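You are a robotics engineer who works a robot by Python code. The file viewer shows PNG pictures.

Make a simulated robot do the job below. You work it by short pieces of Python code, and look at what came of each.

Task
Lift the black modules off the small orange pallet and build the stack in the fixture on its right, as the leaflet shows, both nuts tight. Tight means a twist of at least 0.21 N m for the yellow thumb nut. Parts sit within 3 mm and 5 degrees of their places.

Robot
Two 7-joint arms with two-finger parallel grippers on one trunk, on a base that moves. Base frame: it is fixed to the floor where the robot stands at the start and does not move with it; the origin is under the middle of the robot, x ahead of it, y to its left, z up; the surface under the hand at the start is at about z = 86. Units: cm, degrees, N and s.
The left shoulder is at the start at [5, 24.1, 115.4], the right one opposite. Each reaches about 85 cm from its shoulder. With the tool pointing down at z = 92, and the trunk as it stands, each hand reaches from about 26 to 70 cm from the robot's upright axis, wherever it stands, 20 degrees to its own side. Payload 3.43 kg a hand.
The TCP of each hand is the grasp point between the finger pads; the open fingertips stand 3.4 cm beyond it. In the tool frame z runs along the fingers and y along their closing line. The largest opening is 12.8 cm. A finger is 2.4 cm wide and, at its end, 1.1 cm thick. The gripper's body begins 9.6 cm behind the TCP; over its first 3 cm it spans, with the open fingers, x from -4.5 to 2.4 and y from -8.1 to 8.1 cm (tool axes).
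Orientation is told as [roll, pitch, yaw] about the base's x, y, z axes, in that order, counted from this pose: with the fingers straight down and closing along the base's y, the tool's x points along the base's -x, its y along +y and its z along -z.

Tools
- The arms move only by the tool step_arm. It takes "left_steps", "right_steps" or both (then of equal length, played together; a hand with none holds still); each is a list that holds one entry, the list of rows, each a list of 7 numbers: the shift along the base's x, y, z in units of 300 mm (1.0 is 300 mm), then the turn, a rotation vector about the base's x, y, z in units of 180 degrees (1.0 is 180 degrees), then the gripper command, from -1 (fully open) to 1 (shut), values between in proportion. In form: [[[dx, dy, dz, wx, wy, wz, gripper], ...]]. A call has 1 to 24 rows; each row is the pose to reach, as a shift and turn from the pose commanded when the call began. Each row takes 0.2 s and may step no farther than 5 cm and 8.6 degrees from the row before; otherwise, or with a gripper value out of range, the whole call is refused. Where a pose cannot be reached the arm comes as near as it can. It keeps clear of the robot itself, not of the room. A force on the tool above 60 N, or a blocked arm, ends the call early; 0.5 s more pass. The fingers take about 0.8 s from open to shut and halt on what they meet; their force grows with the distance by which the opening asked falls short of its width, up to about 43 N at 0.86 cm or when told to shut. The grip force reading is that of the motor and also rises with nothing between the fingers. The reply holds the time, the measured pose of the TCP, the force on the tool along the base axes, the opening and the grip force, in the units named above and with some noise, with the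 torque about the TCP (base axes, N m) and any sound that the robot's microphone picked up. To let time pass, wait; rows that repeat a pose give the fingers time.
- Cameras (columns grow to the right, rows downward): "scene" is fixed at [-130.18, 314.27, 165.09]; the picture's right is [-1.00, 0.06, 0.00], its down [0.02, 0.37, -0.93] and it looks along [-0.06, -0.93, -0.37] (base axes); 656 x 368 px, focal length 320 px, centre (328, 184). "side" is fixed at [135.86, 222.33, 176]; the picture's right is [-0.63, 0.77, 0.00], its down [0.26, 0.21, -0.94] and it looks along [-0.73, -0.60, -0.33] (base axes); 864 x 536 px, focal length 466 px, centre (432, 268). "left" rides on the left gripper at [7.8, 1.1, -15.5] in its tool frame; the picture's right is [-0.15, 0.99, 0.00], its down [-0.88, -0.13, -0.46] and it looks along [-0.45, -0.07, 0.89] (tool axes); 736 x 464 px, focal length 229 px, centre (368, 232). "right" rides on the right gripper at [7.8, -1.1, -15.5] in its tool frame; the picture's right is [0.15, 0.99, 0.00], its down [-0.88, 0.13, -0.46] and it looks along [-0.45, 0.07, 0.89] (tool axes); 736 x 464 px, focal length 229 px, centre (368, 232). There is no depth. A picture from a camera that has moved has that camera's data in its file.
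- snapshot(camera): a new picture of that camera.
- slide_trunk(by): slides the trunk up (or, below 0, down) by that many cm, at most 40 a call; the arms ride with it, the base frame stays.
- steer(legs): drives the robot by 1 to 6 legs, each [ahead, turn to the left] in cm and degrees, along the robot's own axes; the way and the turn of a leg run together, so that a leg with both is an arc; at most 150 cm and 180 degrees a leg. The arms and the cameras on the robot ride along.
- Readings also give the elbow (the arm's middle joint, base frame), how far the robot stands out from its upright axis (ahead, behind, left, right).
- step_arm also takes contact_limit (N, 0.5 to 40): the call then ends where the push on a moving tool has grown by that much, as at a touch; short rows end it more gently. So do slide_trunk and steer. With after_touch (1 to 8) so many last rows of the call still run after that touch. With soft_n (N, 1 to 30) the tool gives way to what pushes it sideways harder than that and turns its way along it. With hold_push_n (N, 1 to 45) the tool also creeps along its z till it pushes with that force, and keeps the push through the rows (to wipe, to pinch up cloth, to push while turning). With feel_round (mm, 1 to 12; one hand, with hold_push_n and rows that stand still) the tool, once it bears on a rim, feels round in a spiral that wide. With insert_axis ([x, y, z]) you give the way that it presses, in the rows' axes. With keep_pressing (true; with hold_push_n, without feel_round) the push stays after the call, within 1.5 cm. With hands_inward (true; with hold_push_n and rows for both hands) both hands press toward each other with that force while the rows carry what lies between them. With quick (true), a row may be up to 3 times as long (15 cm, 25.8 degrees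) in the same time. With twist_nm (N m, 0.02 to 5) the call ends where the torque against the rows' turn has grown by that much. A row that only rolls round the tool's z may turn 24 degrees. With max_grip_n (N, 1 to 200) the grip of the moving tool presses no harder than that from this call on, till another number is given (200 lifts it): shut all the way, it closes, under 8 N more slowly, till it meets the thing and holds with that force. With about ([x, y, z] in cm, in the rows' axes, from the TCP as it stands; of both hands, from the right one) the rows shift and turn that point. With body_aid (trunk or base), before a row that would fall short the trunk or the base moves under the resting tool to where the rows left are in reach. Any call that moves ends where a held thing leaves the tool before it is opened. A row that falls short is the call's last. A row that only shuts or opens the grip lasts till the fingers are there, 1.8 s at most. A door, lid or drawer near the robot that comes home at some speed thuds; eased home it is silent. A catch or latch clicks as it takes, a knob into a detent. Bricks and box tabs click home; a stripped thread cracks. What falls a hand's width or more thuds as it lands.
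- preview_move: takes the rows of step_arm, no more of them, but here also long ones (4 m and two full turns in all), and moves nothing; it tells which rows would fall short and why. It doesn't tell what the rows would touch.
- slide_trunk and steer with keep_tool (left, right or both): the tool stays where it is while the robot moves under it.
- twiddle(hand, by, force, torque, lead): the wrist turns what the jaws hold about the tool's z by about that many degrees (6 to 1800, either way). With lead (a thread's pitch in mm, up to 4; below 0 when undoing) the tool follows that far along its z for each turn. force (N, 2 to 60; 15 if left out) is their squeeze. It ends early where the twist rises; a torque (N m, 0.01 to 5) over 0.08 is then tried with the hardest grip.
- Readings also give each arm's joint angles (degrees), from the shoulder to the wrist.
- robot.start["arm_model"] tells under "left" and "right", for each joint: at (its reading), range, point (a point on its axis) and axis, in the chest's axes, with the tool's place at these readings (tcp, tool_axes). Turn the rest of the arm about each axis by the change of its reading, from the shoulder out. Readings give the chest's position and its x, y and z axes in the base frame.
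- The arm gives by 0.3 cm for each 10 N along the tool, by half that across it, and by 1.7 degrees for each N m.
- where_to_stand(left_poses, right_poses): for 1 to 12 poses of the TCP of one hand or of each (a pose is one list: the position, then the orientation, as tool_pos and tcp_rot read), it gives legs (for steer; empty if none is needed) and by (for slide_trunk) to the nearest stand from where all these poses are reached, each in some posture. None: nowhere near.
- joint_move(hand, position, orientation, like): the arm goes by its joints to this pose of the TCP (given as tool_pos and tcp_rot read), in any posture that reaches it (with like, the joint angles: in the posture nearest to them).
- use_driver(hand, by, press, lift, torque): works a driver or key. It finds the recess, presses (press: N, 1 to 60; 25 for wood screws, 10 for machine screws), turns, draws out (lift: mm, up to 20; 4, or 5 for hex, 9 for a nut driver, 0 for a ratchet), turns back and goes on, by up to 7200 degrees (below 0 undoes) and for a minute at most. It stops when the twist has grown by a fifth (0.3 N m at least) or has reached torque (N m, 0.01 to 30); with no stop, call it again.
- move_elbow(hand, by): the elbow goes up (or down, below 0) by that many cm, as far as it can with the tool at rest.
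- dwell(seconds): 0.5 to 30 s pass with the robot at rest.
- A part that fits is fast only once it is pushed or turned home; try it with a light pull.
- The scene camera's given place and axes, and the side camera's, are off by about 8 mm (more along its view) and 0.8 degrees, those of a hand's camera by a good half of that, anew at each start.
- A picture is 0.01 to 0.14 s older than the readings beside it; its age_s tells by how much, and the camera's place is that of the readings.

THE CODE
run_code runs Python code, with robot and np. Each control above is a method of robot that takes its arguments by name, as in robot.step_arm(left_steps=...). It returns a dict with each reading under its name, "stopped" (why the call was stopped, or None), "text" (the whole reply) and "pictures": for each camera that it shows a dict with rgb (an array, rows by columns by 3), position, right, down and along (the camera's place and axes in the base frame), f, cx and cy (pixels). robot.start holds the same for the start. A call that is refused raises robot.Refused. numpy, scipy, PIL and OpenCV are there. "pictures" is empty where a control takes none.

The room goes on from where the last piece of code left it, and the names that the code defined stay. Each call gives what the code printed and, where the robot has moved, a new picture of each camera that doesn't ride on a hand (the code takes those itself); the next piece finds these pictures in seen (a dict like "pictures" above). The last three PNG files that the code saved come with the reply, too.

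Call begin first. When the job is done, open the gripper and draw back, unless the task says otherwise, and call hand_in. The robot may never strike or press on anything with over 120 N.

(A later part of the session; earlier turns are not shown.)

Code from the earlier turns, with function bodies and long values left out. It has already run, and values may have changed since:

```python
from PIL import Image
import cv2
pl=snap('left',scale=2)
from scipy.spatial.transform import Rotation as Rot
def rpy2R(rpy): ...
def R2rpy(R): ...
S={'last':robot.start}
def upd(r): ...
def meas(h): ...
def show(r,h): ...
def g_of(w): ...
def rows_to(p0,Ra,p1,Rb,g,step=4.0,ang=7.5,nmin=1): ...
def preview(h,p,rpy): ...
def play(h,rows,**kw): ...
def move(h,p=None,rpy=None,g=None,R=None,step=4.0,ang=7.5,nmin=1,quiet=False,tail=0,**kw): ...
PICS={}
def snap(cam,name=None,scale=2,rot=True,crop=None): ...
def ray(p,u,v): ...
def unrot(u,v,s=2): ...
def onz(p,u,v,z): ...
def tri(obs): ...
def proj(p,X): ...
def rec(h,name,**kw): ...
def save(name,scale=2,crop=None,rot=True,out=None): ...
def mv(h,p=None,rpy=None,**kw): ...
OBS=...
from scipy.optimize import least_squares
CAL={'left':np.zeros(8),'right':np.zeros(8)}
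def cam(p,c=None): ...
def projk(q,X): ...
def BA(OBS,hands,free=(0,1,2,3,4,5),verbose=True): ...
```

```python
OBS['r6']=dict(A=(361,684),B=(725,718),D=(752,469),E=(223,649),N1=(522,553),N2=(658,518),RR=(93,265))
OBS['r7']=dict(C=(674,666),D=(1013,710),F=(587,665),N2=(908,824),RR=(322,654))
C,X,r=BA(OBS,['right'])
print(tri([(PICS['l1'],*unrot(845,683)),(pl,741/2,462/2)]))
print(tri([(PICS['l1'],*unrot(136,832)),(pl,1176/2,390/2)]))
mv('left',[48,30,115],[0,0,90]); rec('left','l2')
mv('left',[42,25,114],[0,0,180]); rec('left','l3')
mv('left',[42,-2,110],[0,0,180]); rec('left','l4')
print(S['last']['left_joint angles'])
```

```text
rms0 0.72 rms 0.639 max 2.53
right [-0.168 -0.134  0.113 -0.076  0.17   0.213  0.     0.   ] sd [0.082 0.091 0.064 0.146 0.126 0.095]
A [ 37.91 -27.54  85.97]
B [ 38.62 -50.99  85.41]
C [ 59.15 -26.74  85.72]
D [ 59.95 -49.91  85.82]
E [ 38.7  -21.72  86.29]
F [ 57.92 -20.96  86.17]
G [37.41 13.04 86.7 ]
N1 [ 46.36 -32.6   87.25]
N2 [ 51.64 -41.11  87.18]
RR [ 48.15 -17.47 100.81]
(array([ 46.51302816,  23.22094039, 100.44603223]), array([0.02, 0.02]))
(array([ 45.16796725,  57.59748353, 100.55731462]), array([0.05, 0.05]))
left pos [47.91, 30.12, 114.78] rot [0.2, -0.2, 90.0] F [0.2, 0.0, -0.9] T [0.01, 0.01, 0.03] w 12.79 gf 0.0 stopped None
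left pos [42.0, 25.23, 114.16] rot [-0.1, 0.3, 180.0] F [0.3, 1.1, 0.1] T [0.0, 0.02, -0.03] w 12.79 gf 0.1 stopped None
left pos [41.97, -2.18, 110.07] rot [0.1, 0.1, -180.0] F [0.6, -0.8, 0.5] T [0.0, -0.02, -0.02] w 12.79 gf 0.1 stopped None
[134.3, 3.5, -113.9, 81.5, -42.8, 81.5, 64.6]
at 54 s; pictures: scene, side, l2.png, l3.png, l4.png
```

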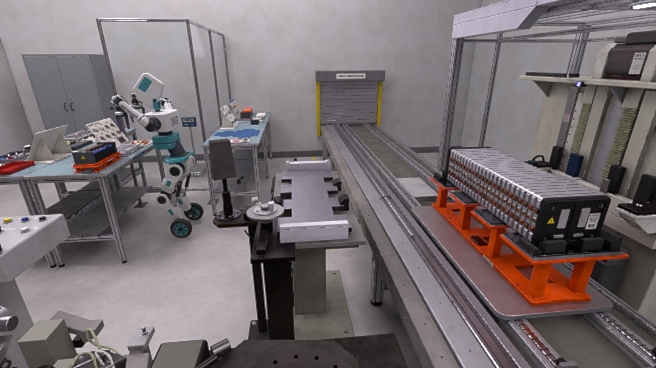

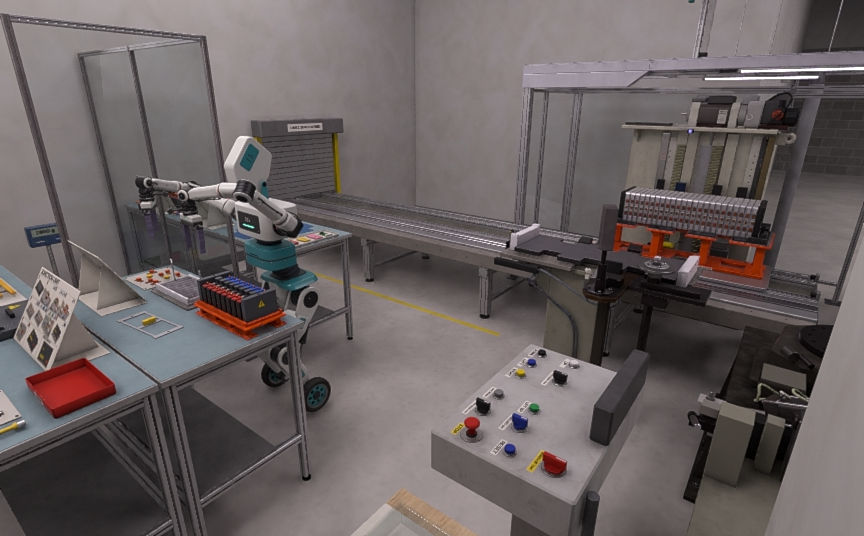

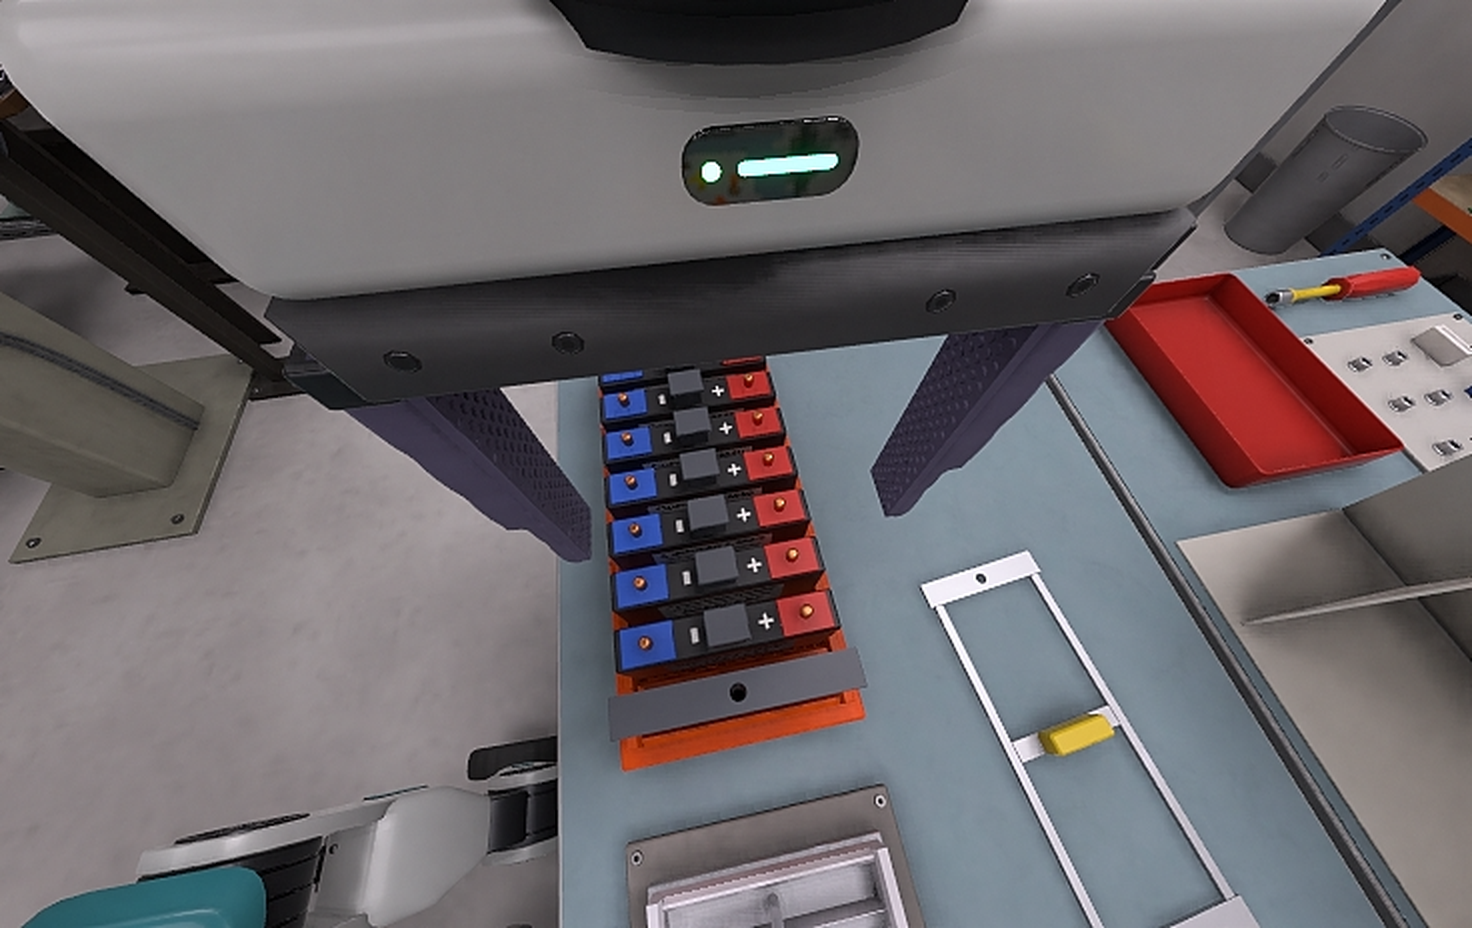

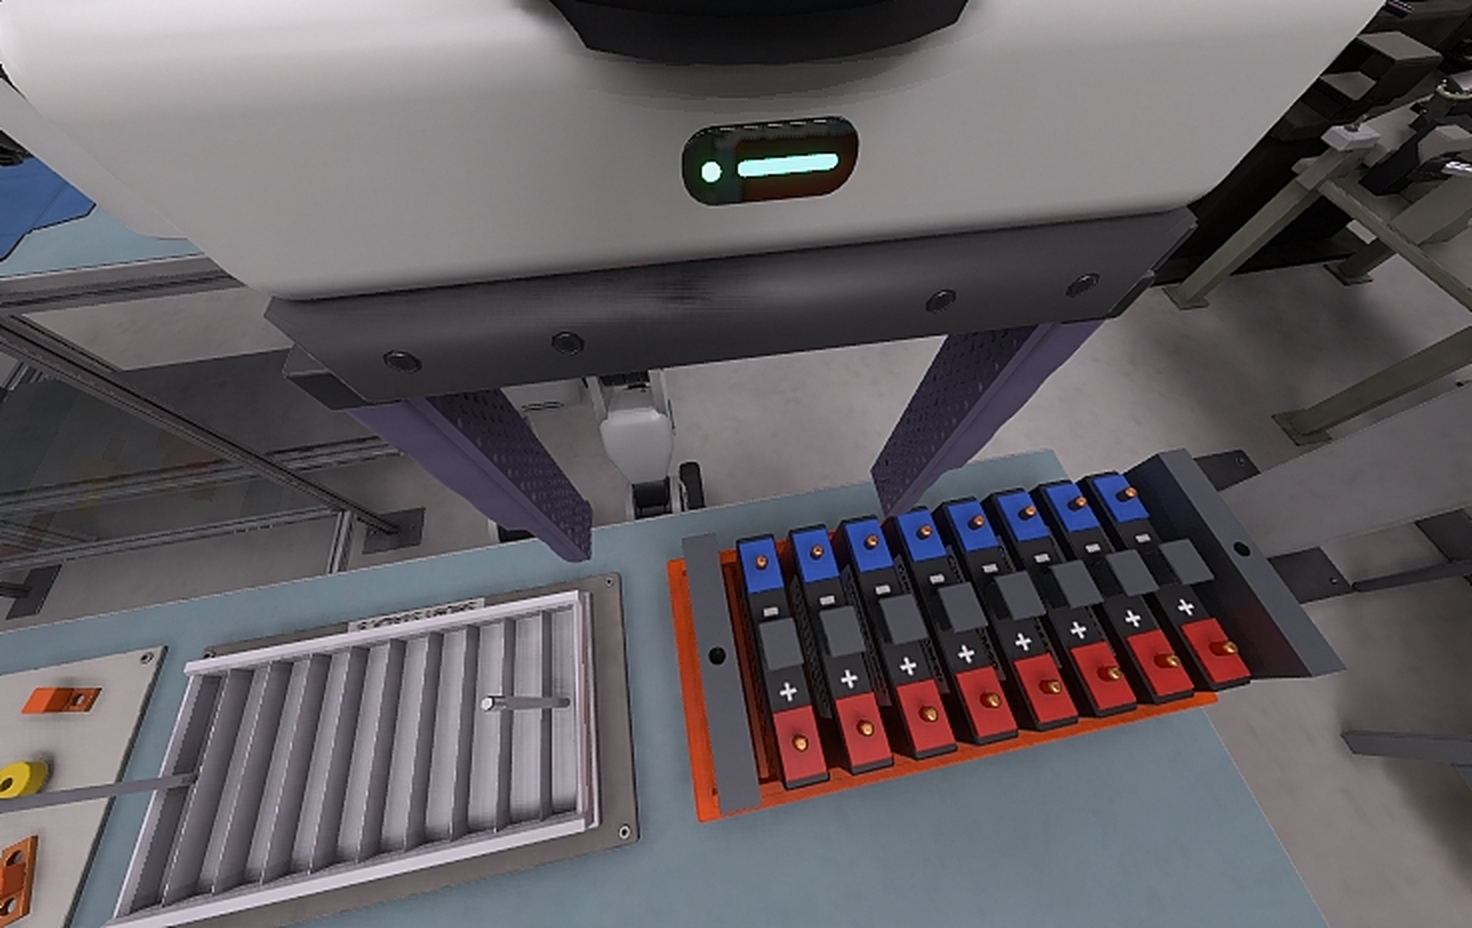

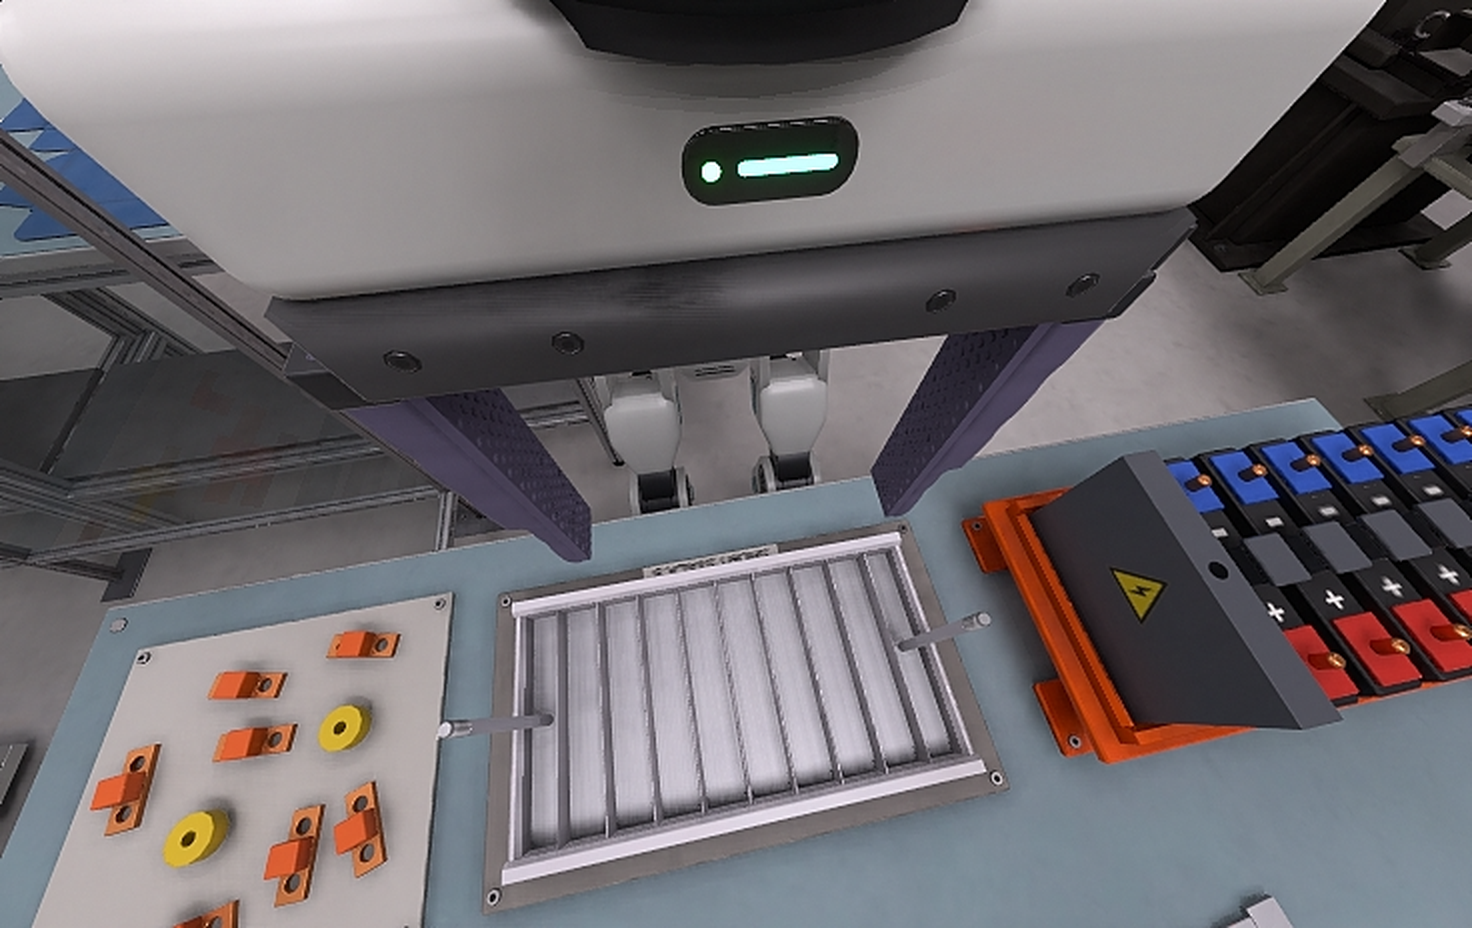

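```python
mv('left',[48,0,111],[0,0,90]); rec('left','l5')
mv('left',[50,14,112],[30,0,0]); rec('left','l6')
mv('left',[50,36,113],[0,-30,0]); rec('left','l7')
```

```text
left pos [47.91, 0.16, 110.8] rot [-0.2, -0.1, 90.1] F [-0.8, 0.3, -0.4] T [0.03, 0.02, 0.04] w 12.79 gf 0.0 stopped None
left pos [50.0, 13.97, 112.0] rot [30.3, -0.2, 0.0] F [-0.8, 0.0, 0.1] T [0.0, 0.02, -0.02] w 12.79 gf 0.1 stopped None
left pos [49.77, 35.99, 113.05] rot [0.0, -30.1, -0.2] F [-0.3, 1.6, 0.2] T [0.02, -0.02, 0.0] w 12.79 gf 0.0 stopped None
at 65 s; pictures: scene, side, l5.png, l6.png, l7.png
```

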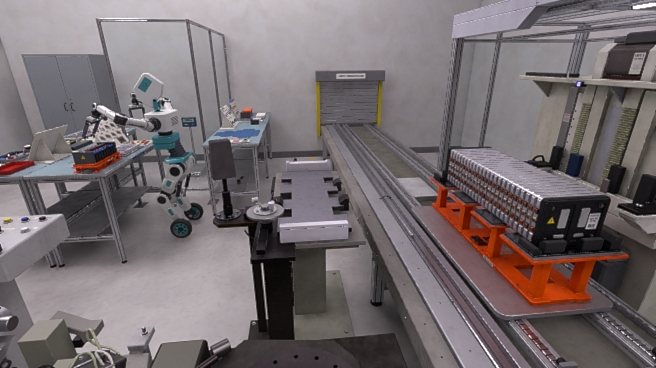

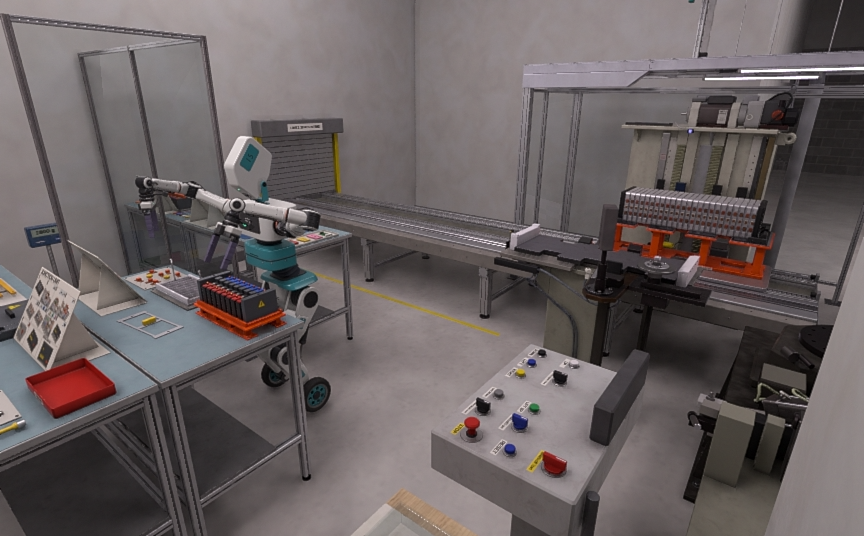

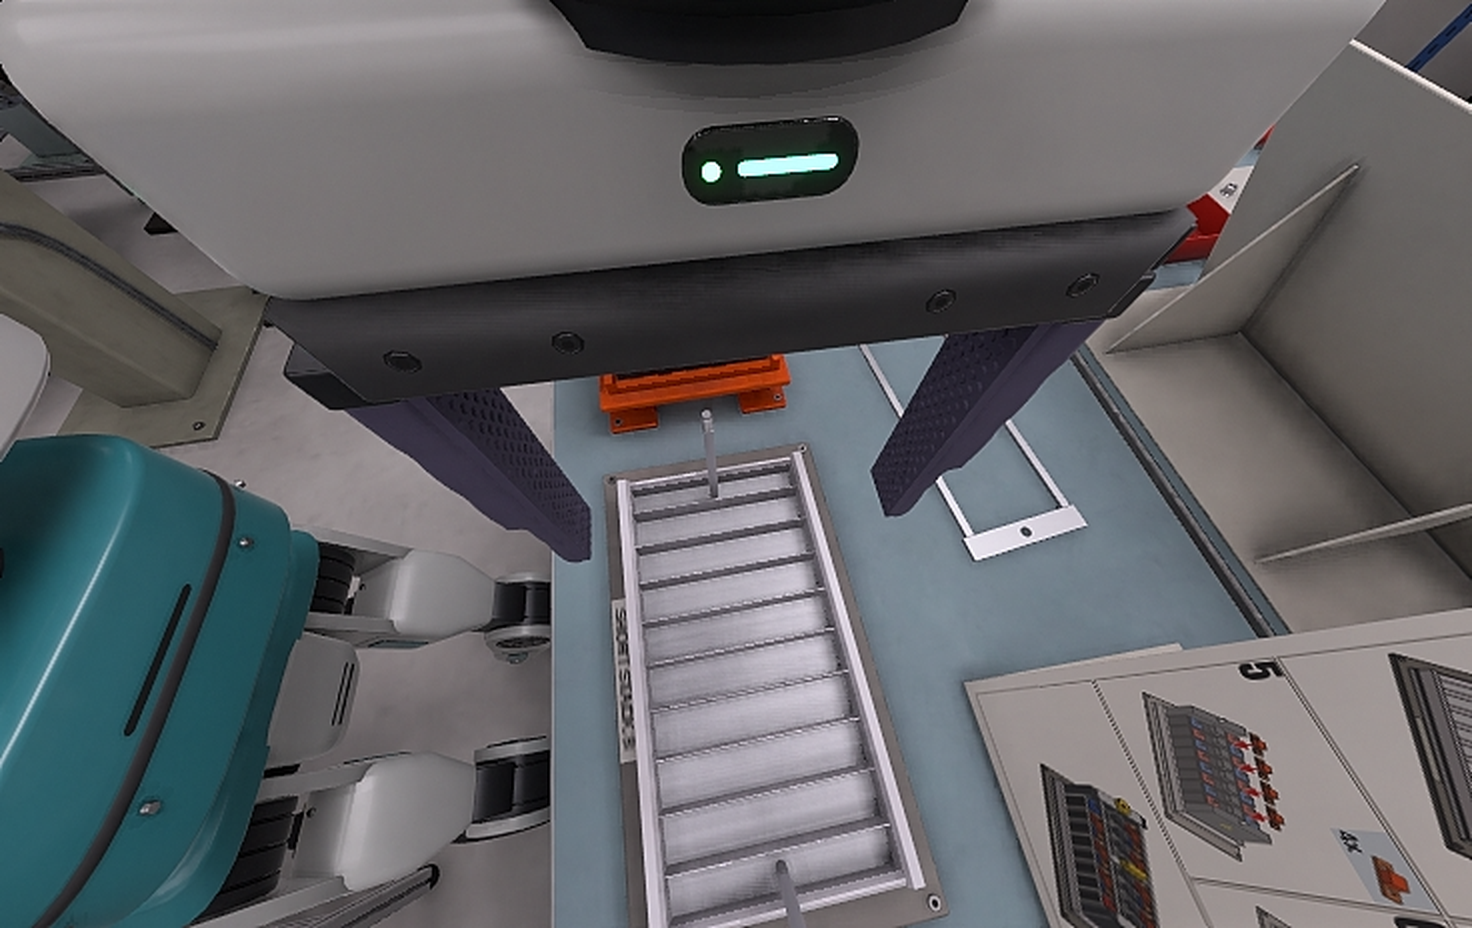

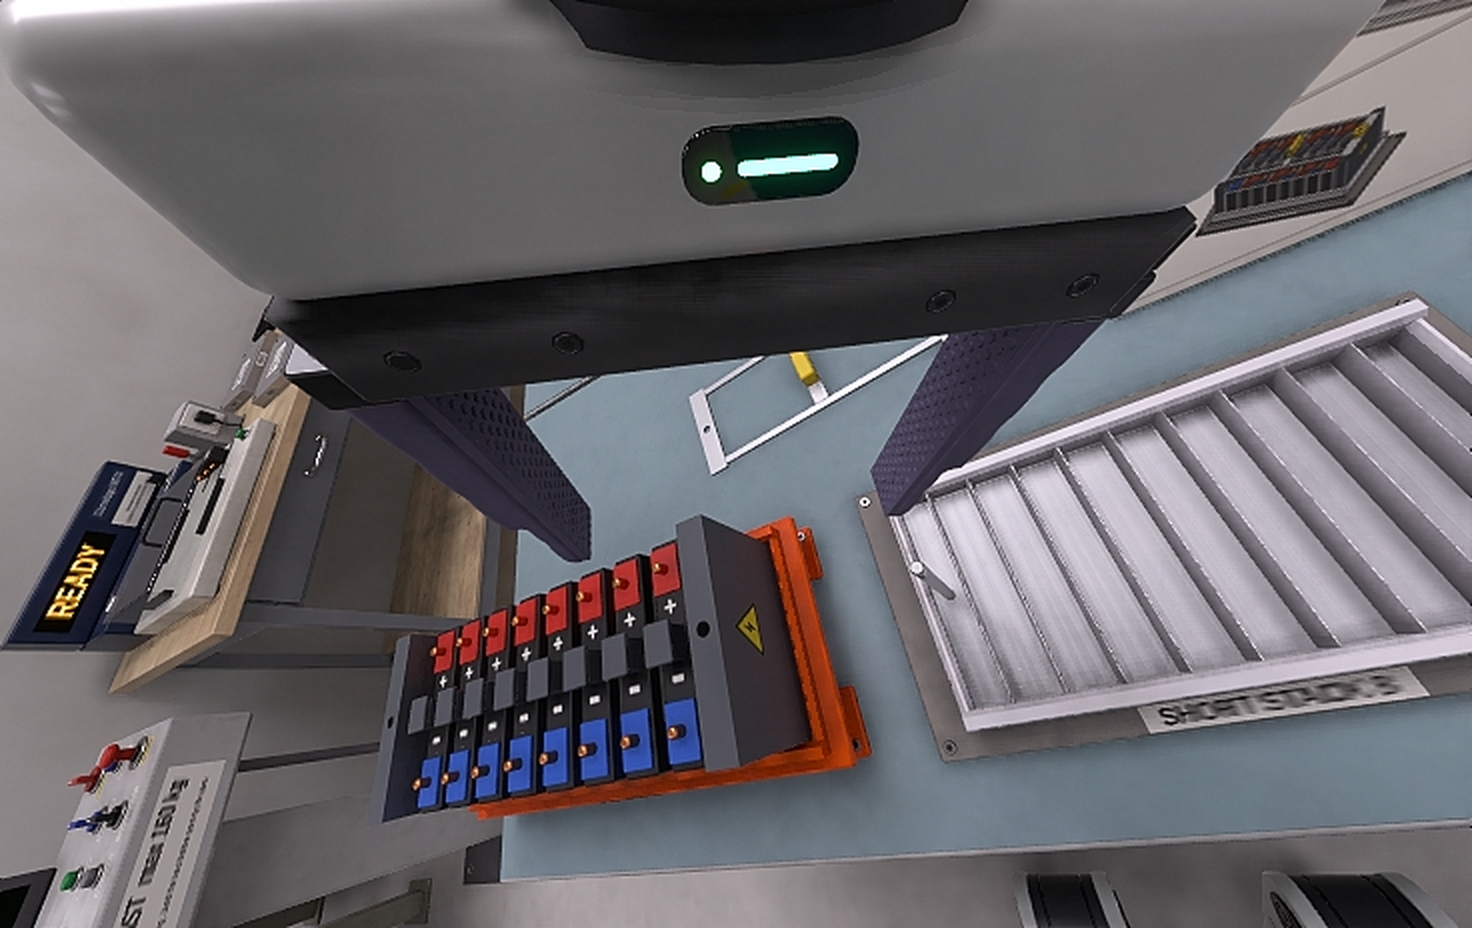

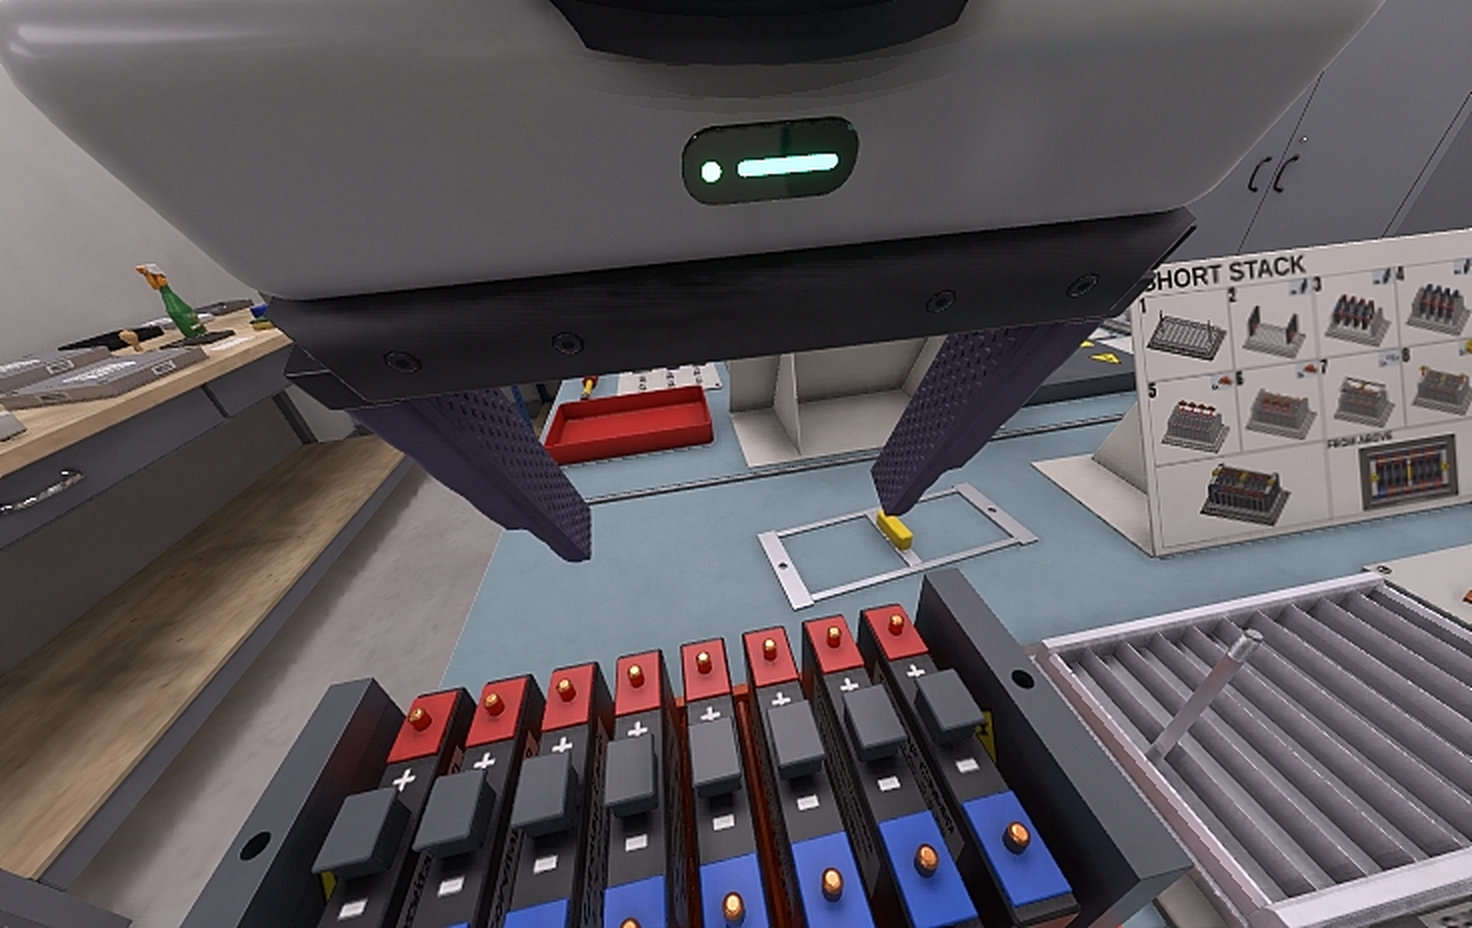

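```python
OBS['l1']=dict(H=(877,556),G=(961,807),C=(1256,477),D=(1449,441),A=(1438,707),RL=(1069,636),PR=(845,683),PL=(136,832),FL=(693,442),N1=(1431,590),P1=(277,747),P2=(352,732),P3=(425,717),P4=(495,703),P5=(564,689),P6=(631,676),P7=(697,663),P8=(762,650),M1=(251,859),M2=(333,841),M3=(413,823),M4=(490,806),M5=(566,790),M6=(639,774),M7=(710,759),M8=(780,743))
OBS['l2']=dict(G=(636,858),H=(880,801),PR=(738,691),FL=(980,578),P8=(766,621),P7=(754,565),P6=(743,514),P5=(734,469),P4=(725,428),P3=(717,391),M8=(694,635),M7=(686,578),M6=(679,526),M5=(673,480),M4=(667,437),M3=(662,399))
OBS['l3']=dict(G=(609,581),H=(624,831),A=(146,657),RL=(487,703),PR=(716,656),PL=(1242,549),P8=(788,691),P7=(849,678),P6=(908,666),P5=(966,654),P4=(1023,642),P3=(1078,630),P2=(1132,618),P1=(1186,607),M8=(771,611),M7=(827,600),M6=(883,589),M5=(937,579),M4=(990,568),M3=(1042,558),M2=(1093,548),M1=(1143,538))
OBS['l4']=dict(A=(439,603),B=(143,657),E=(505,601),F=(493,897),G=(902,527),H=(996,778),N1=(339,727),N2=(188,838),RR=(445,730),RL=(984,620),PR=(1217,570),P7=(1334,599),P6=(1392,587),P5=(1448,575))
OBS['l5']=dict(G=(611,480),H=(802,448),F=(934,902),RL=(706,413),FR=(1025,532))
OBS['l6']=dict(H=(865,502),G=(950,747),RL=(916,568),PR=(702,629),PL=(390,722),FL=(706,429),P8=(670,606),P7=(629,619),P6=(592,632),P5=(558,644),M8=(678,678),M7=(634,689),M6=(594,700),M5=(557,709))
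OBS['l7']=dict(PR=(1022,679),PL=(256,846),FL=(783,566),FR=(992,509),RL=(1253,634),M8=(967,766),M7=(889,784),M6=(808,803),M5=(724,822),M4=(636,843),M3=(546,864),M2=(451,886),M1=(352,909),P1=(404,779),P2=(485,762),P3=(562,745),P4=(637,729),P5=(710,714),P6=(780,699),P7=(849,685),P8=(916,671))
OBS['r2'].update(FL=(376,367),FR=(640,366)); OBS['r3'].update(FR=(286,545)); OBS['r7'].update(FL=(161,466),FR=(438,480)); OBS['r1'].update(FL=(53,266))
def pert(q,e,tp):
    Re=Rot.from_rotvec(np.radians(e[3:])).as_matrix()
    q=dict(q); q['position']=tp+Re@(q['position']-tp)+e[:3]
    for k in('right','down','along'): q[k]=Re@q[k]
    return q
def BA2(OBS,free=(0,1,2,3,4,5),sp=0.1,sr=0.15,spx=0.25,verbose=True):
    hands=['left','right']; views=list(OBS)
    names=sorted({k for o in OBS.values() for k in o if sum(k in oo for oo in OBS.values())>1})
    X0=[tri([(cam(PICS[v]),*unrot(*o[n])) for v,o in OBS.items() if n in o])[0] for n in names]
    nf=len(free); nv=len(views)
    idx={v:[names.index(n) for n in OBS[v] if n in names] for v in views}
    uv={v:np.array([unrot(*OBS[v][n]) for n in OBS[v] if n in names]) for v in views}
    def unpack(x):
        C={}
        for i,h in enumerate(hands):
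            c=np.zeros(8); c[list(free)]=x[i*nf:(i+1)*nf]; C[h]=c
        return C,x[2*nf:2*nf+6*nv].reshape(-1,6),x[2*nf+6*nv:].reshape(-1,3)
    def res(x,only=False):
        C,E,X=unpack(x); r=[]
        for v,e in zip(views,E):
            q=pert(cam(PICS[v],C[PICS[v]['hand']]),e,PICS[v]['tool'][0])
            r.append((projk(q,X[idx[v]])-uv[v]).ravel()/spx)
        if only: return np.concatenate(r)*spx
        r.append((E/np.array([sp]*3+[sr]*3)).ravel())
        for h in hands: r.append(C[h][:6]/np.array([.4,.4,.4,.5,.5,.5]))
        return np.concatenate(r)
    x0=np.concatenate([np.zeros(nf*2+6*nv),np.ravel(X0)])
    s=least_squares(res,x0,loss='soft_l1',f_scale=2)
    C,E,X=unpack(s.x); r=res(s.x,True); cov=np.linalg.pinv(s.jac.T@s.jac)
    print('rms',np.sqrt(np.mean(r**2)).round(3),'max',np.abs(r).max().round(2))
    for i,h in enumerate(hands): print(h,C[h].round(3),'sd',np.sqrt(np.diag(cov))[i*nf:(i+1)*nf].round(3))
    if verbose:
        for v,e in zip(views,E): print(v,e.round(2))
        for n,x in zip(names,X): print(n,x.round(2))
    return C,dict(zip(views,E)),dict(zip(names,X))
np.set_printoptions(suppress=True,linewidth=160)
C,E,X=BA2(OBS)
_=BA2(OBS,free=range(8),verbose=False)
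```

```text
rms 0.171 max 0.57
left [ 0.066  0.479 -0.205 -0.375 -0.087  0.294  0.     0.   ] sd [0.054 0.076 0.108 0.074 0.075 0.087]
right [-0.167 -0.079  0.174 -0.034  0.127  0.413  0.     0.   ] sd [0.058 0.078 0.102 0.073 0.077 0.091]
r1 [ 0.04  0.02 -0.1   0.1  -0.08  0.03]
r2 [ 0.14  0.01  0.05 -0.04  0.01 -0.03]
r3 [-0.01 -0.02 -0.01  0.    0.06 -0.03]
r4 [ 0.09 -0.06 -0.04  0.   -0.02  0.07]
r5 [ 0.17  0.12 -0.05 -0.13 -0.01 -0.11]
r6 [-0.14 -0.01  0.08 -0.07  0.01  0.04]
r7 [-0.01  0.04  0.07 -0.05  0.02 -0.03]
l1 [-0.04 -0.11  0.06 -0.    0.15  0.01]
l2 [ 0.02  0.15  0.06  0.1   0.01 -0.06]
l3 [ 0.08  0.09  0.02 -0.14 -0.1   0.06]
l4 [-0.21 -0.1  -0.06  0.08  0.05 -0.02]
l5 [-0.16 -0.07 -0.02  0.09 -0.04  0.04]
l6 [ 0.03  0.    0.04  0.05 -0.03 -0.08]
l7 [-0.05 -0.04 -0.13 -0.06  0.04 -0.04]
A [ 38.   -27.5   85.85]
B [ 38.75 -50.71  85.73]
C [ 59.22 -26.77  85.77]
D [ 59.99 -49.98  85.77]
E [ 38.8  -21.67  86.22]
F [ 58.02 -21.01  86.24]
FL [72.01 29.81 85.5 ]
FR [75.88  2.59 85.5 ]
G [37.57 13.52 86.16]
H [56.87 14.17 86.18]
M1 [43.72 53.47 99.24]
M2 [43.85 49.68 99.23]
M3 [43.99 45.9  99.19]
M4 [44.11 42.14 99.16]
M5 [44.24 38.31 99.19]
M6 [44.35 34.54 99.16]
M7 [44.47 30.74 99.14]
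M8 [44.61 26.95 99.1 ]
N1 [ 46.44 -32.59  87.28]
N2 [ 51.67 -41.07  87.21]
P1 [48.47 53.6  99.28]
P2 [48.58 49.78 99.29]
P3 [48.74 46.02 99.26]
P4 [48.87 42.26 99.28]
P5 [49.   38.49 99.2 ]
P6 [49.12 34.72 99.2 ]
P7 [49.24 30.91 99.2 ]
P8 [49.37 27.09 99.2 ]
PL [ 45.77  57.31 101.29]
PR [ 46.92  23.2  101.22]
RL [ 47.37   9.98 100.67]
RR [ 48.28 -17.45 100.74]
rms 0.167 max 0.53
left [ 0.063  0.478 -0.218 -0.393 -0.075  0.296  0.    -0.   ] sd [0.054 0.077 0.12  0.078 0.076 0.087 0.002 0.   ]
right [-0.168 -0.097  0.239 -0.074  0.114  0.417 -0.002 -0.001] sd [0.058 0.079 0.11  0.077 0.08  0.091 0.002 0.001]
at 65 s; pictures: none, as the robot has not moved
```

```python
CAL['left']=C['left']; CAL['right']=C['right']; LM=dict(X); EV=dict(E)
def Q(name):
    p=PICS[name]; q=cam(p)
    if name in EV: q=pert(q,EV[name],p['tool'][0])
    return q
TH=1.95
Rb=Rot.from_euler('z',TH,degrees=True).as_matrix()
O=(LM['RL']+LM['RR'])/2; O[2]=0
def W(u,v=None,z=None):
    a=np.array(u if v is None else [u,v,z],float); return O+a@Rb.T
def B(X): return (np.array(X,float)-O)@Rb
for n in LM: print(n,B(LM[n]).round(2),end='; ')
def ortho(name,z,ur,vr,s=40,grid=1.0,out=None,q=None):
    q=q or Q(name)
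    us=ur[1]-(np.arange(int((ur[1]-ur[0])*s))+.5)/s; vs=vr[1]-(np.arange(int((vr[1]-vr[0])*s))+.5)/s
    U,V=np.meshgrid(us,vs,indexing='ij')
    P=W(np.stack([U,V,np.full_like(U,z)],-1)); uv=projk(q,P).astype(np.float32)-0.5
    im=cv2.remap(q['rgb'],uv[...,0],uv[...,1],cv2.INTER_CUBIC)
    if grid:
        im=im.copy()
        for u in np.arange(np.ceil(ur[0]),ur[1],grid):
            y=int(round((ur[1]-u)*s)); cv2.line(im,(0,y),(10,y),(0,255,0),1); cv2.putText(im,'%g'%u,(12,y+4),0,0.4,(0,255,0),1)
            for v in np.arange(np.ceil(vr[0]),vr[1],grid):
                x=int(round((vr[1]-v)*s)); im[max(y-1,0):y+1,max(x-1,0):x+1]=(0,255,0)
        for v in np.arange(np.ceil(vr[0]),vr[1],grid):
            x=int(round((vr[1]-v)*s)); cv2.line(im,(x,0),(x,10),(0,255,0),1); cv2.putText(im,'%g'%v,(x-8,22),0,0.4,(0,255,0),1)
    if out: Image.fromarray(im).save(out+'.png')
    return im
def T(*obs):
    X,res=tri([(Q(v),*unrot(a,b)) for v,a,b in obs]); return B(X).round(2),res
print()
print('wall corner near-right',T(('r2',858,858),('r4',841,768),('r5',884,570),('r1',322,753)))
print('EP corners',T(('l1',913,853),('l2',612,742),('l3',682,538),('l4',1123,456)),T(('l1',868,864),('l2',609,699),('l3',716,534),('l4',1155,451)))
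print(T(('l1',826,547),('l2',867,683),('l3',722,814),('l4',1301,727)),T(('l1',792,553),('l2',858,648),('l3',762,807),('l4',1340,719)))
print('EP bottom',T(('l4',1137,724),('l6',746,541)),T(('l4',1030,516),('l6',811,738)))
save('l4',scale=5,crop=(210,10,510,230),out='a')
save('l7',scale=4,crop=(130,0,500,190),out='b')
save('r1',scale=5,crop=(440,50,736,280),out='c')
```

```text
A [-10.63 -23.42  85.85]; B [-10.67 -46.64  85.73]; C [ 10.6  -23.41  85.77]; D [ 10.58 -46.63  85.77]; E [ -9.64 -17.62  86.22]; F [  9.6  -17.61  86.24]; FL [25.31 32.7  85.5 ]; FR [28.26  5.37 85.5 ]; G [-9.66 17.59 86.16]; H [ 9.65 17.59 86.18]; M1 [-2.16 57.31 99.24]; M2 [-2.16 53.51 99.23]; M3 [-2.15 49.73 99.19]; M4 [-2.15 45.97 99.16]; M5 [-2.16 42.14 99.19]; M6 [-2.18 38.37 99.16]; M7 [-2.18 34.57 99.14]; M8 [-2.18 30.77 99.1 ]; N1 [ -2.37 -28.8   87.28]; N2 [  2.57 -37.45  87.21]; P1 [ 2.59 57.28 99.28]; P2 [ 2.58 53.46 99.29]; P3 [ 2.6  49.7  99.26]; P4 [ 2.61 45.93 99.28]; P5 [ 2.61 42.16 99.2 ]; P6 [ 2.6  38.39 99.2 ]; P7 [ 2.59 34.58 99.2 ]; P8 [ 2.59 30.75 99.2 ]; PL [  0.02  61.08 101.29]; PR [  0.01  26.95 101.22]; RL [  0.01  13.72 100.67]; RR [ -0.01 -13.72 100.74]; 
wall corner near-right (array([ -8.46, -15.62,  89.33]), array([0.04, 0.09, 0.08, 0.03]))
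EP corners (array([ -7.33,  25.87, 101.26]), array([0.05, 0.09, 0.07, 0.02])) (array([ -7.3 ,  28.04, 101.22]), array([0.01, 0.09, 0.08, 0.01]))
(array([  7.37,  25.95, 101.24]), array([0.05, 0.09, 0.02, 0.07])) (array([  7.43,  27.98, 101.22]), array([0.06, 0.11, 0.05, 0.07]))
EP bottom (array([ 8.55, 28.41, 88.59]), array([0.67, 0.67])) (array([-7.26, 25.58, 91.55]), array([0.07, 0.07]))
at 65 s; pictures: a.png, b.png, c.png
```

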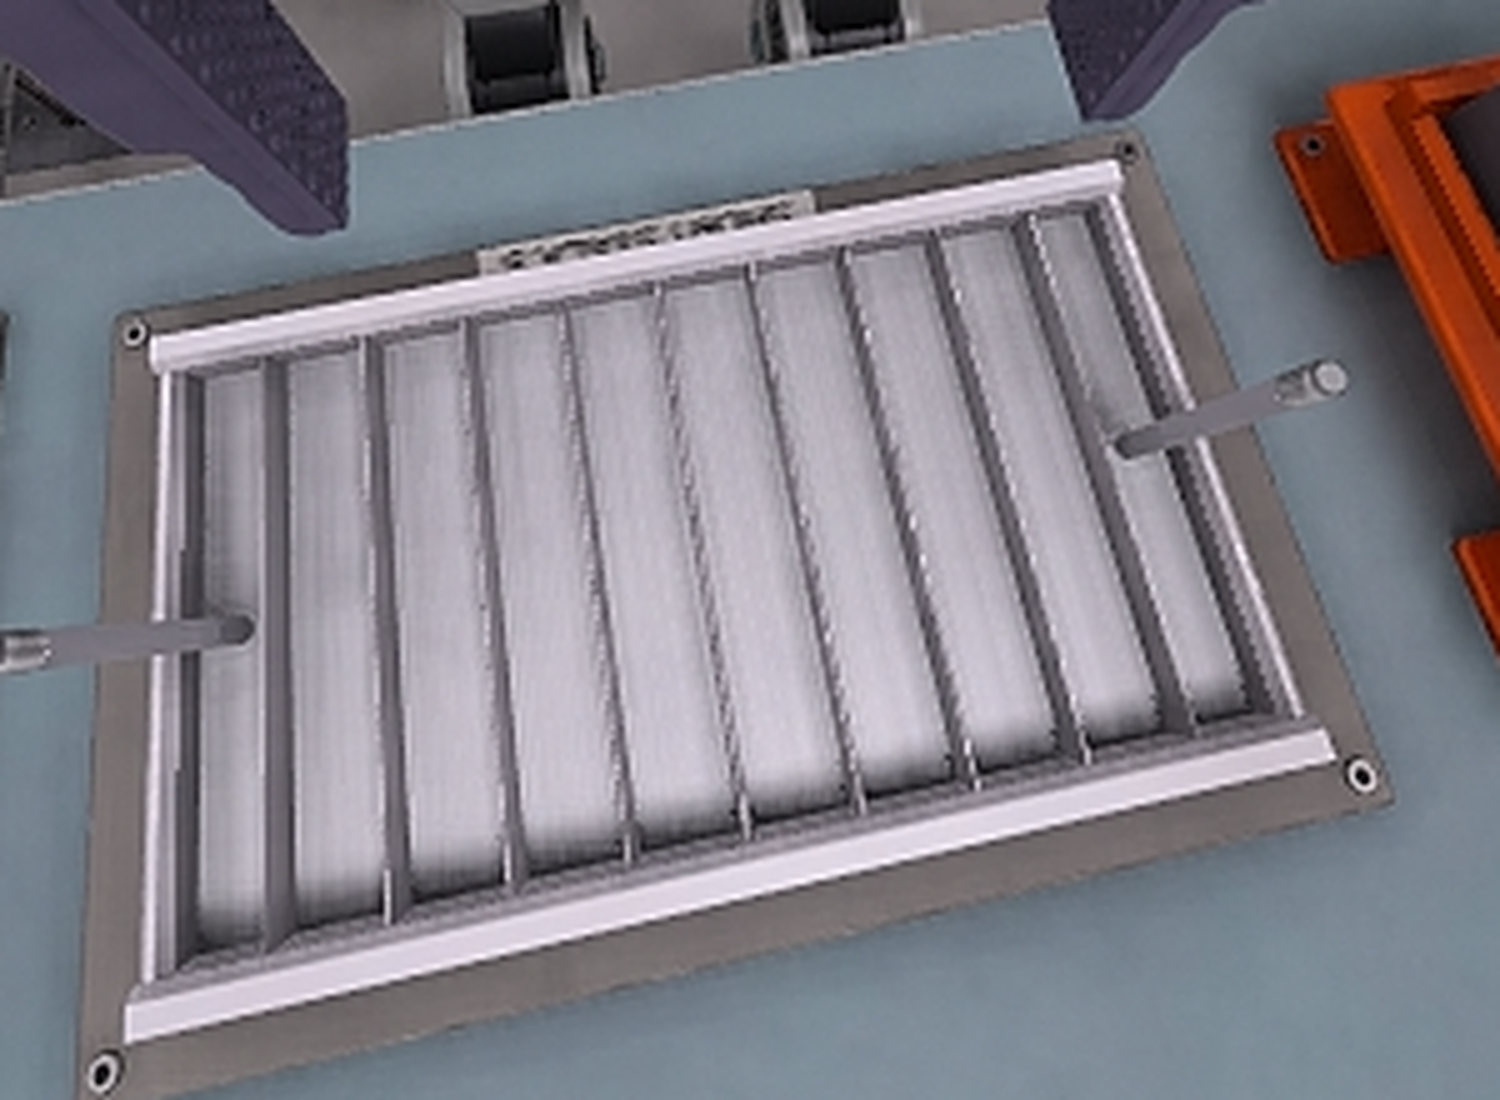

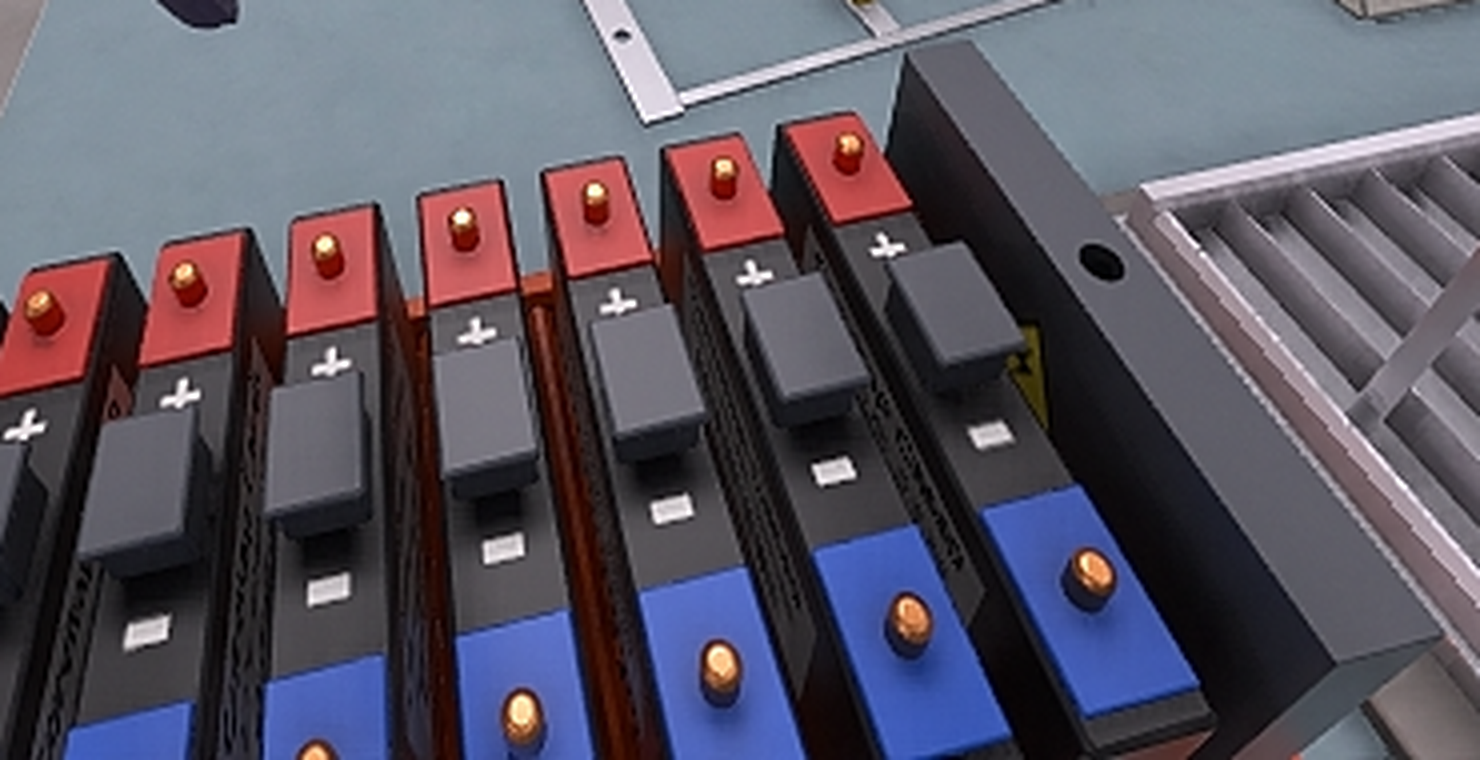

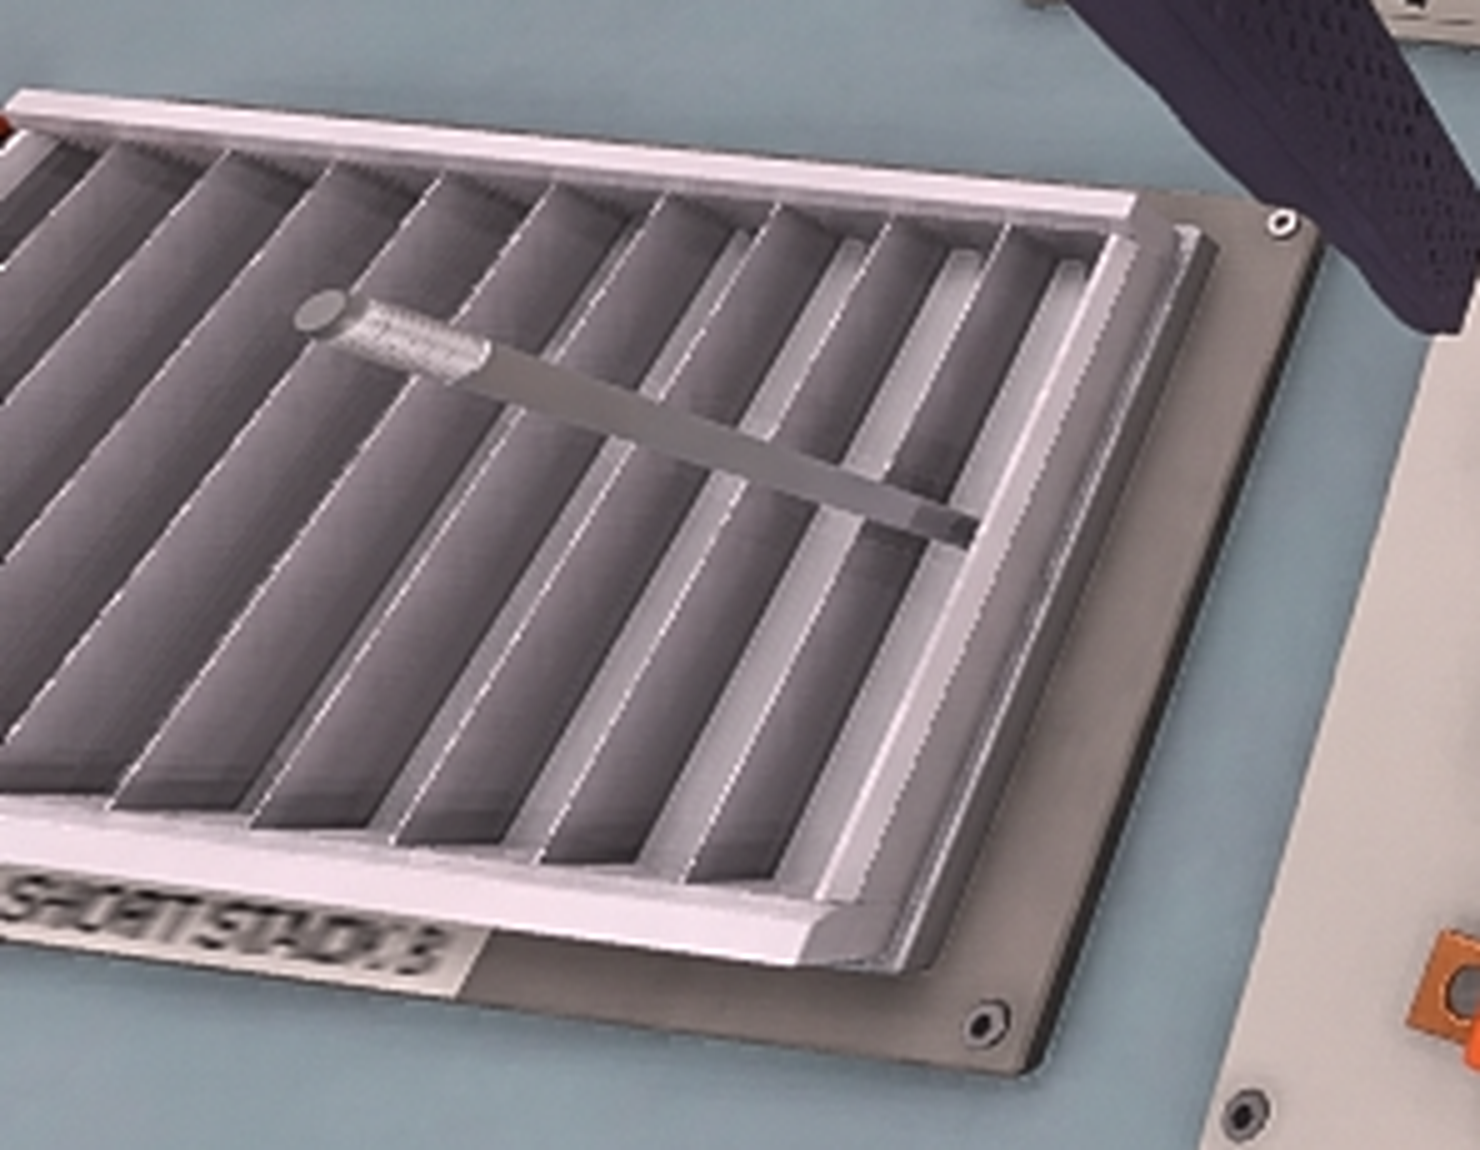

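```python
print('knob8',T(('l1',756,679),('l2',749,606),('l3',801,662)),T(('l1',800,722),('l2',710,648),('l3',759,621)),T(('l1',766,729),('l2',703,614),('l3',792,616)),T(('l1',787,671),('l2',752,638),('l3',767,669)))
print('post8',T(('l1',754,600),('l2',807,610),('l3',800,745),('l7',897,620)),T(('l1',797,817),('l2',645,643),('l3',761,562),('l7',1019,832)))
a=ortho('l4',88.7,(-10,10),(-17,17),out=None); b=ortho('r2',88.7,(-10,10),(-17,17))
Image.fromarray(np.vstack([a,b])).save('a.png')
a=ortho('l1',99.2,(-8,8),(24,64),s=36); b=ortho('l3',99.2,(-8,8),(24,64),s=36)
Image.fromarray(np.vstack([a,b])).save('b.png')
```

```text
knob8 (array([  1.29,  31.51, 101.86]), array([0.24, 0.28, 0.07])) (array([ -1.3 ,  29.67, 101.28]), array([0.04, 0.15, 0.14])) (array([ -1.24,  31.54, 102.03]), array([0.03, 0.1 , 0.11])) (array([  1.27,  29.71, 100.73]), array([0.11, 0.15, 0.06]))
post8 (array([  5.27,  30.72, 100.22]), array([0.01, 0.05, 0.04, 0.04])) (array([ -5.18,  30.72, 100.31]), array([0.06, 0.02, 0.03, 0.01]))
at 65 s; pictures: a.png, b.png
```

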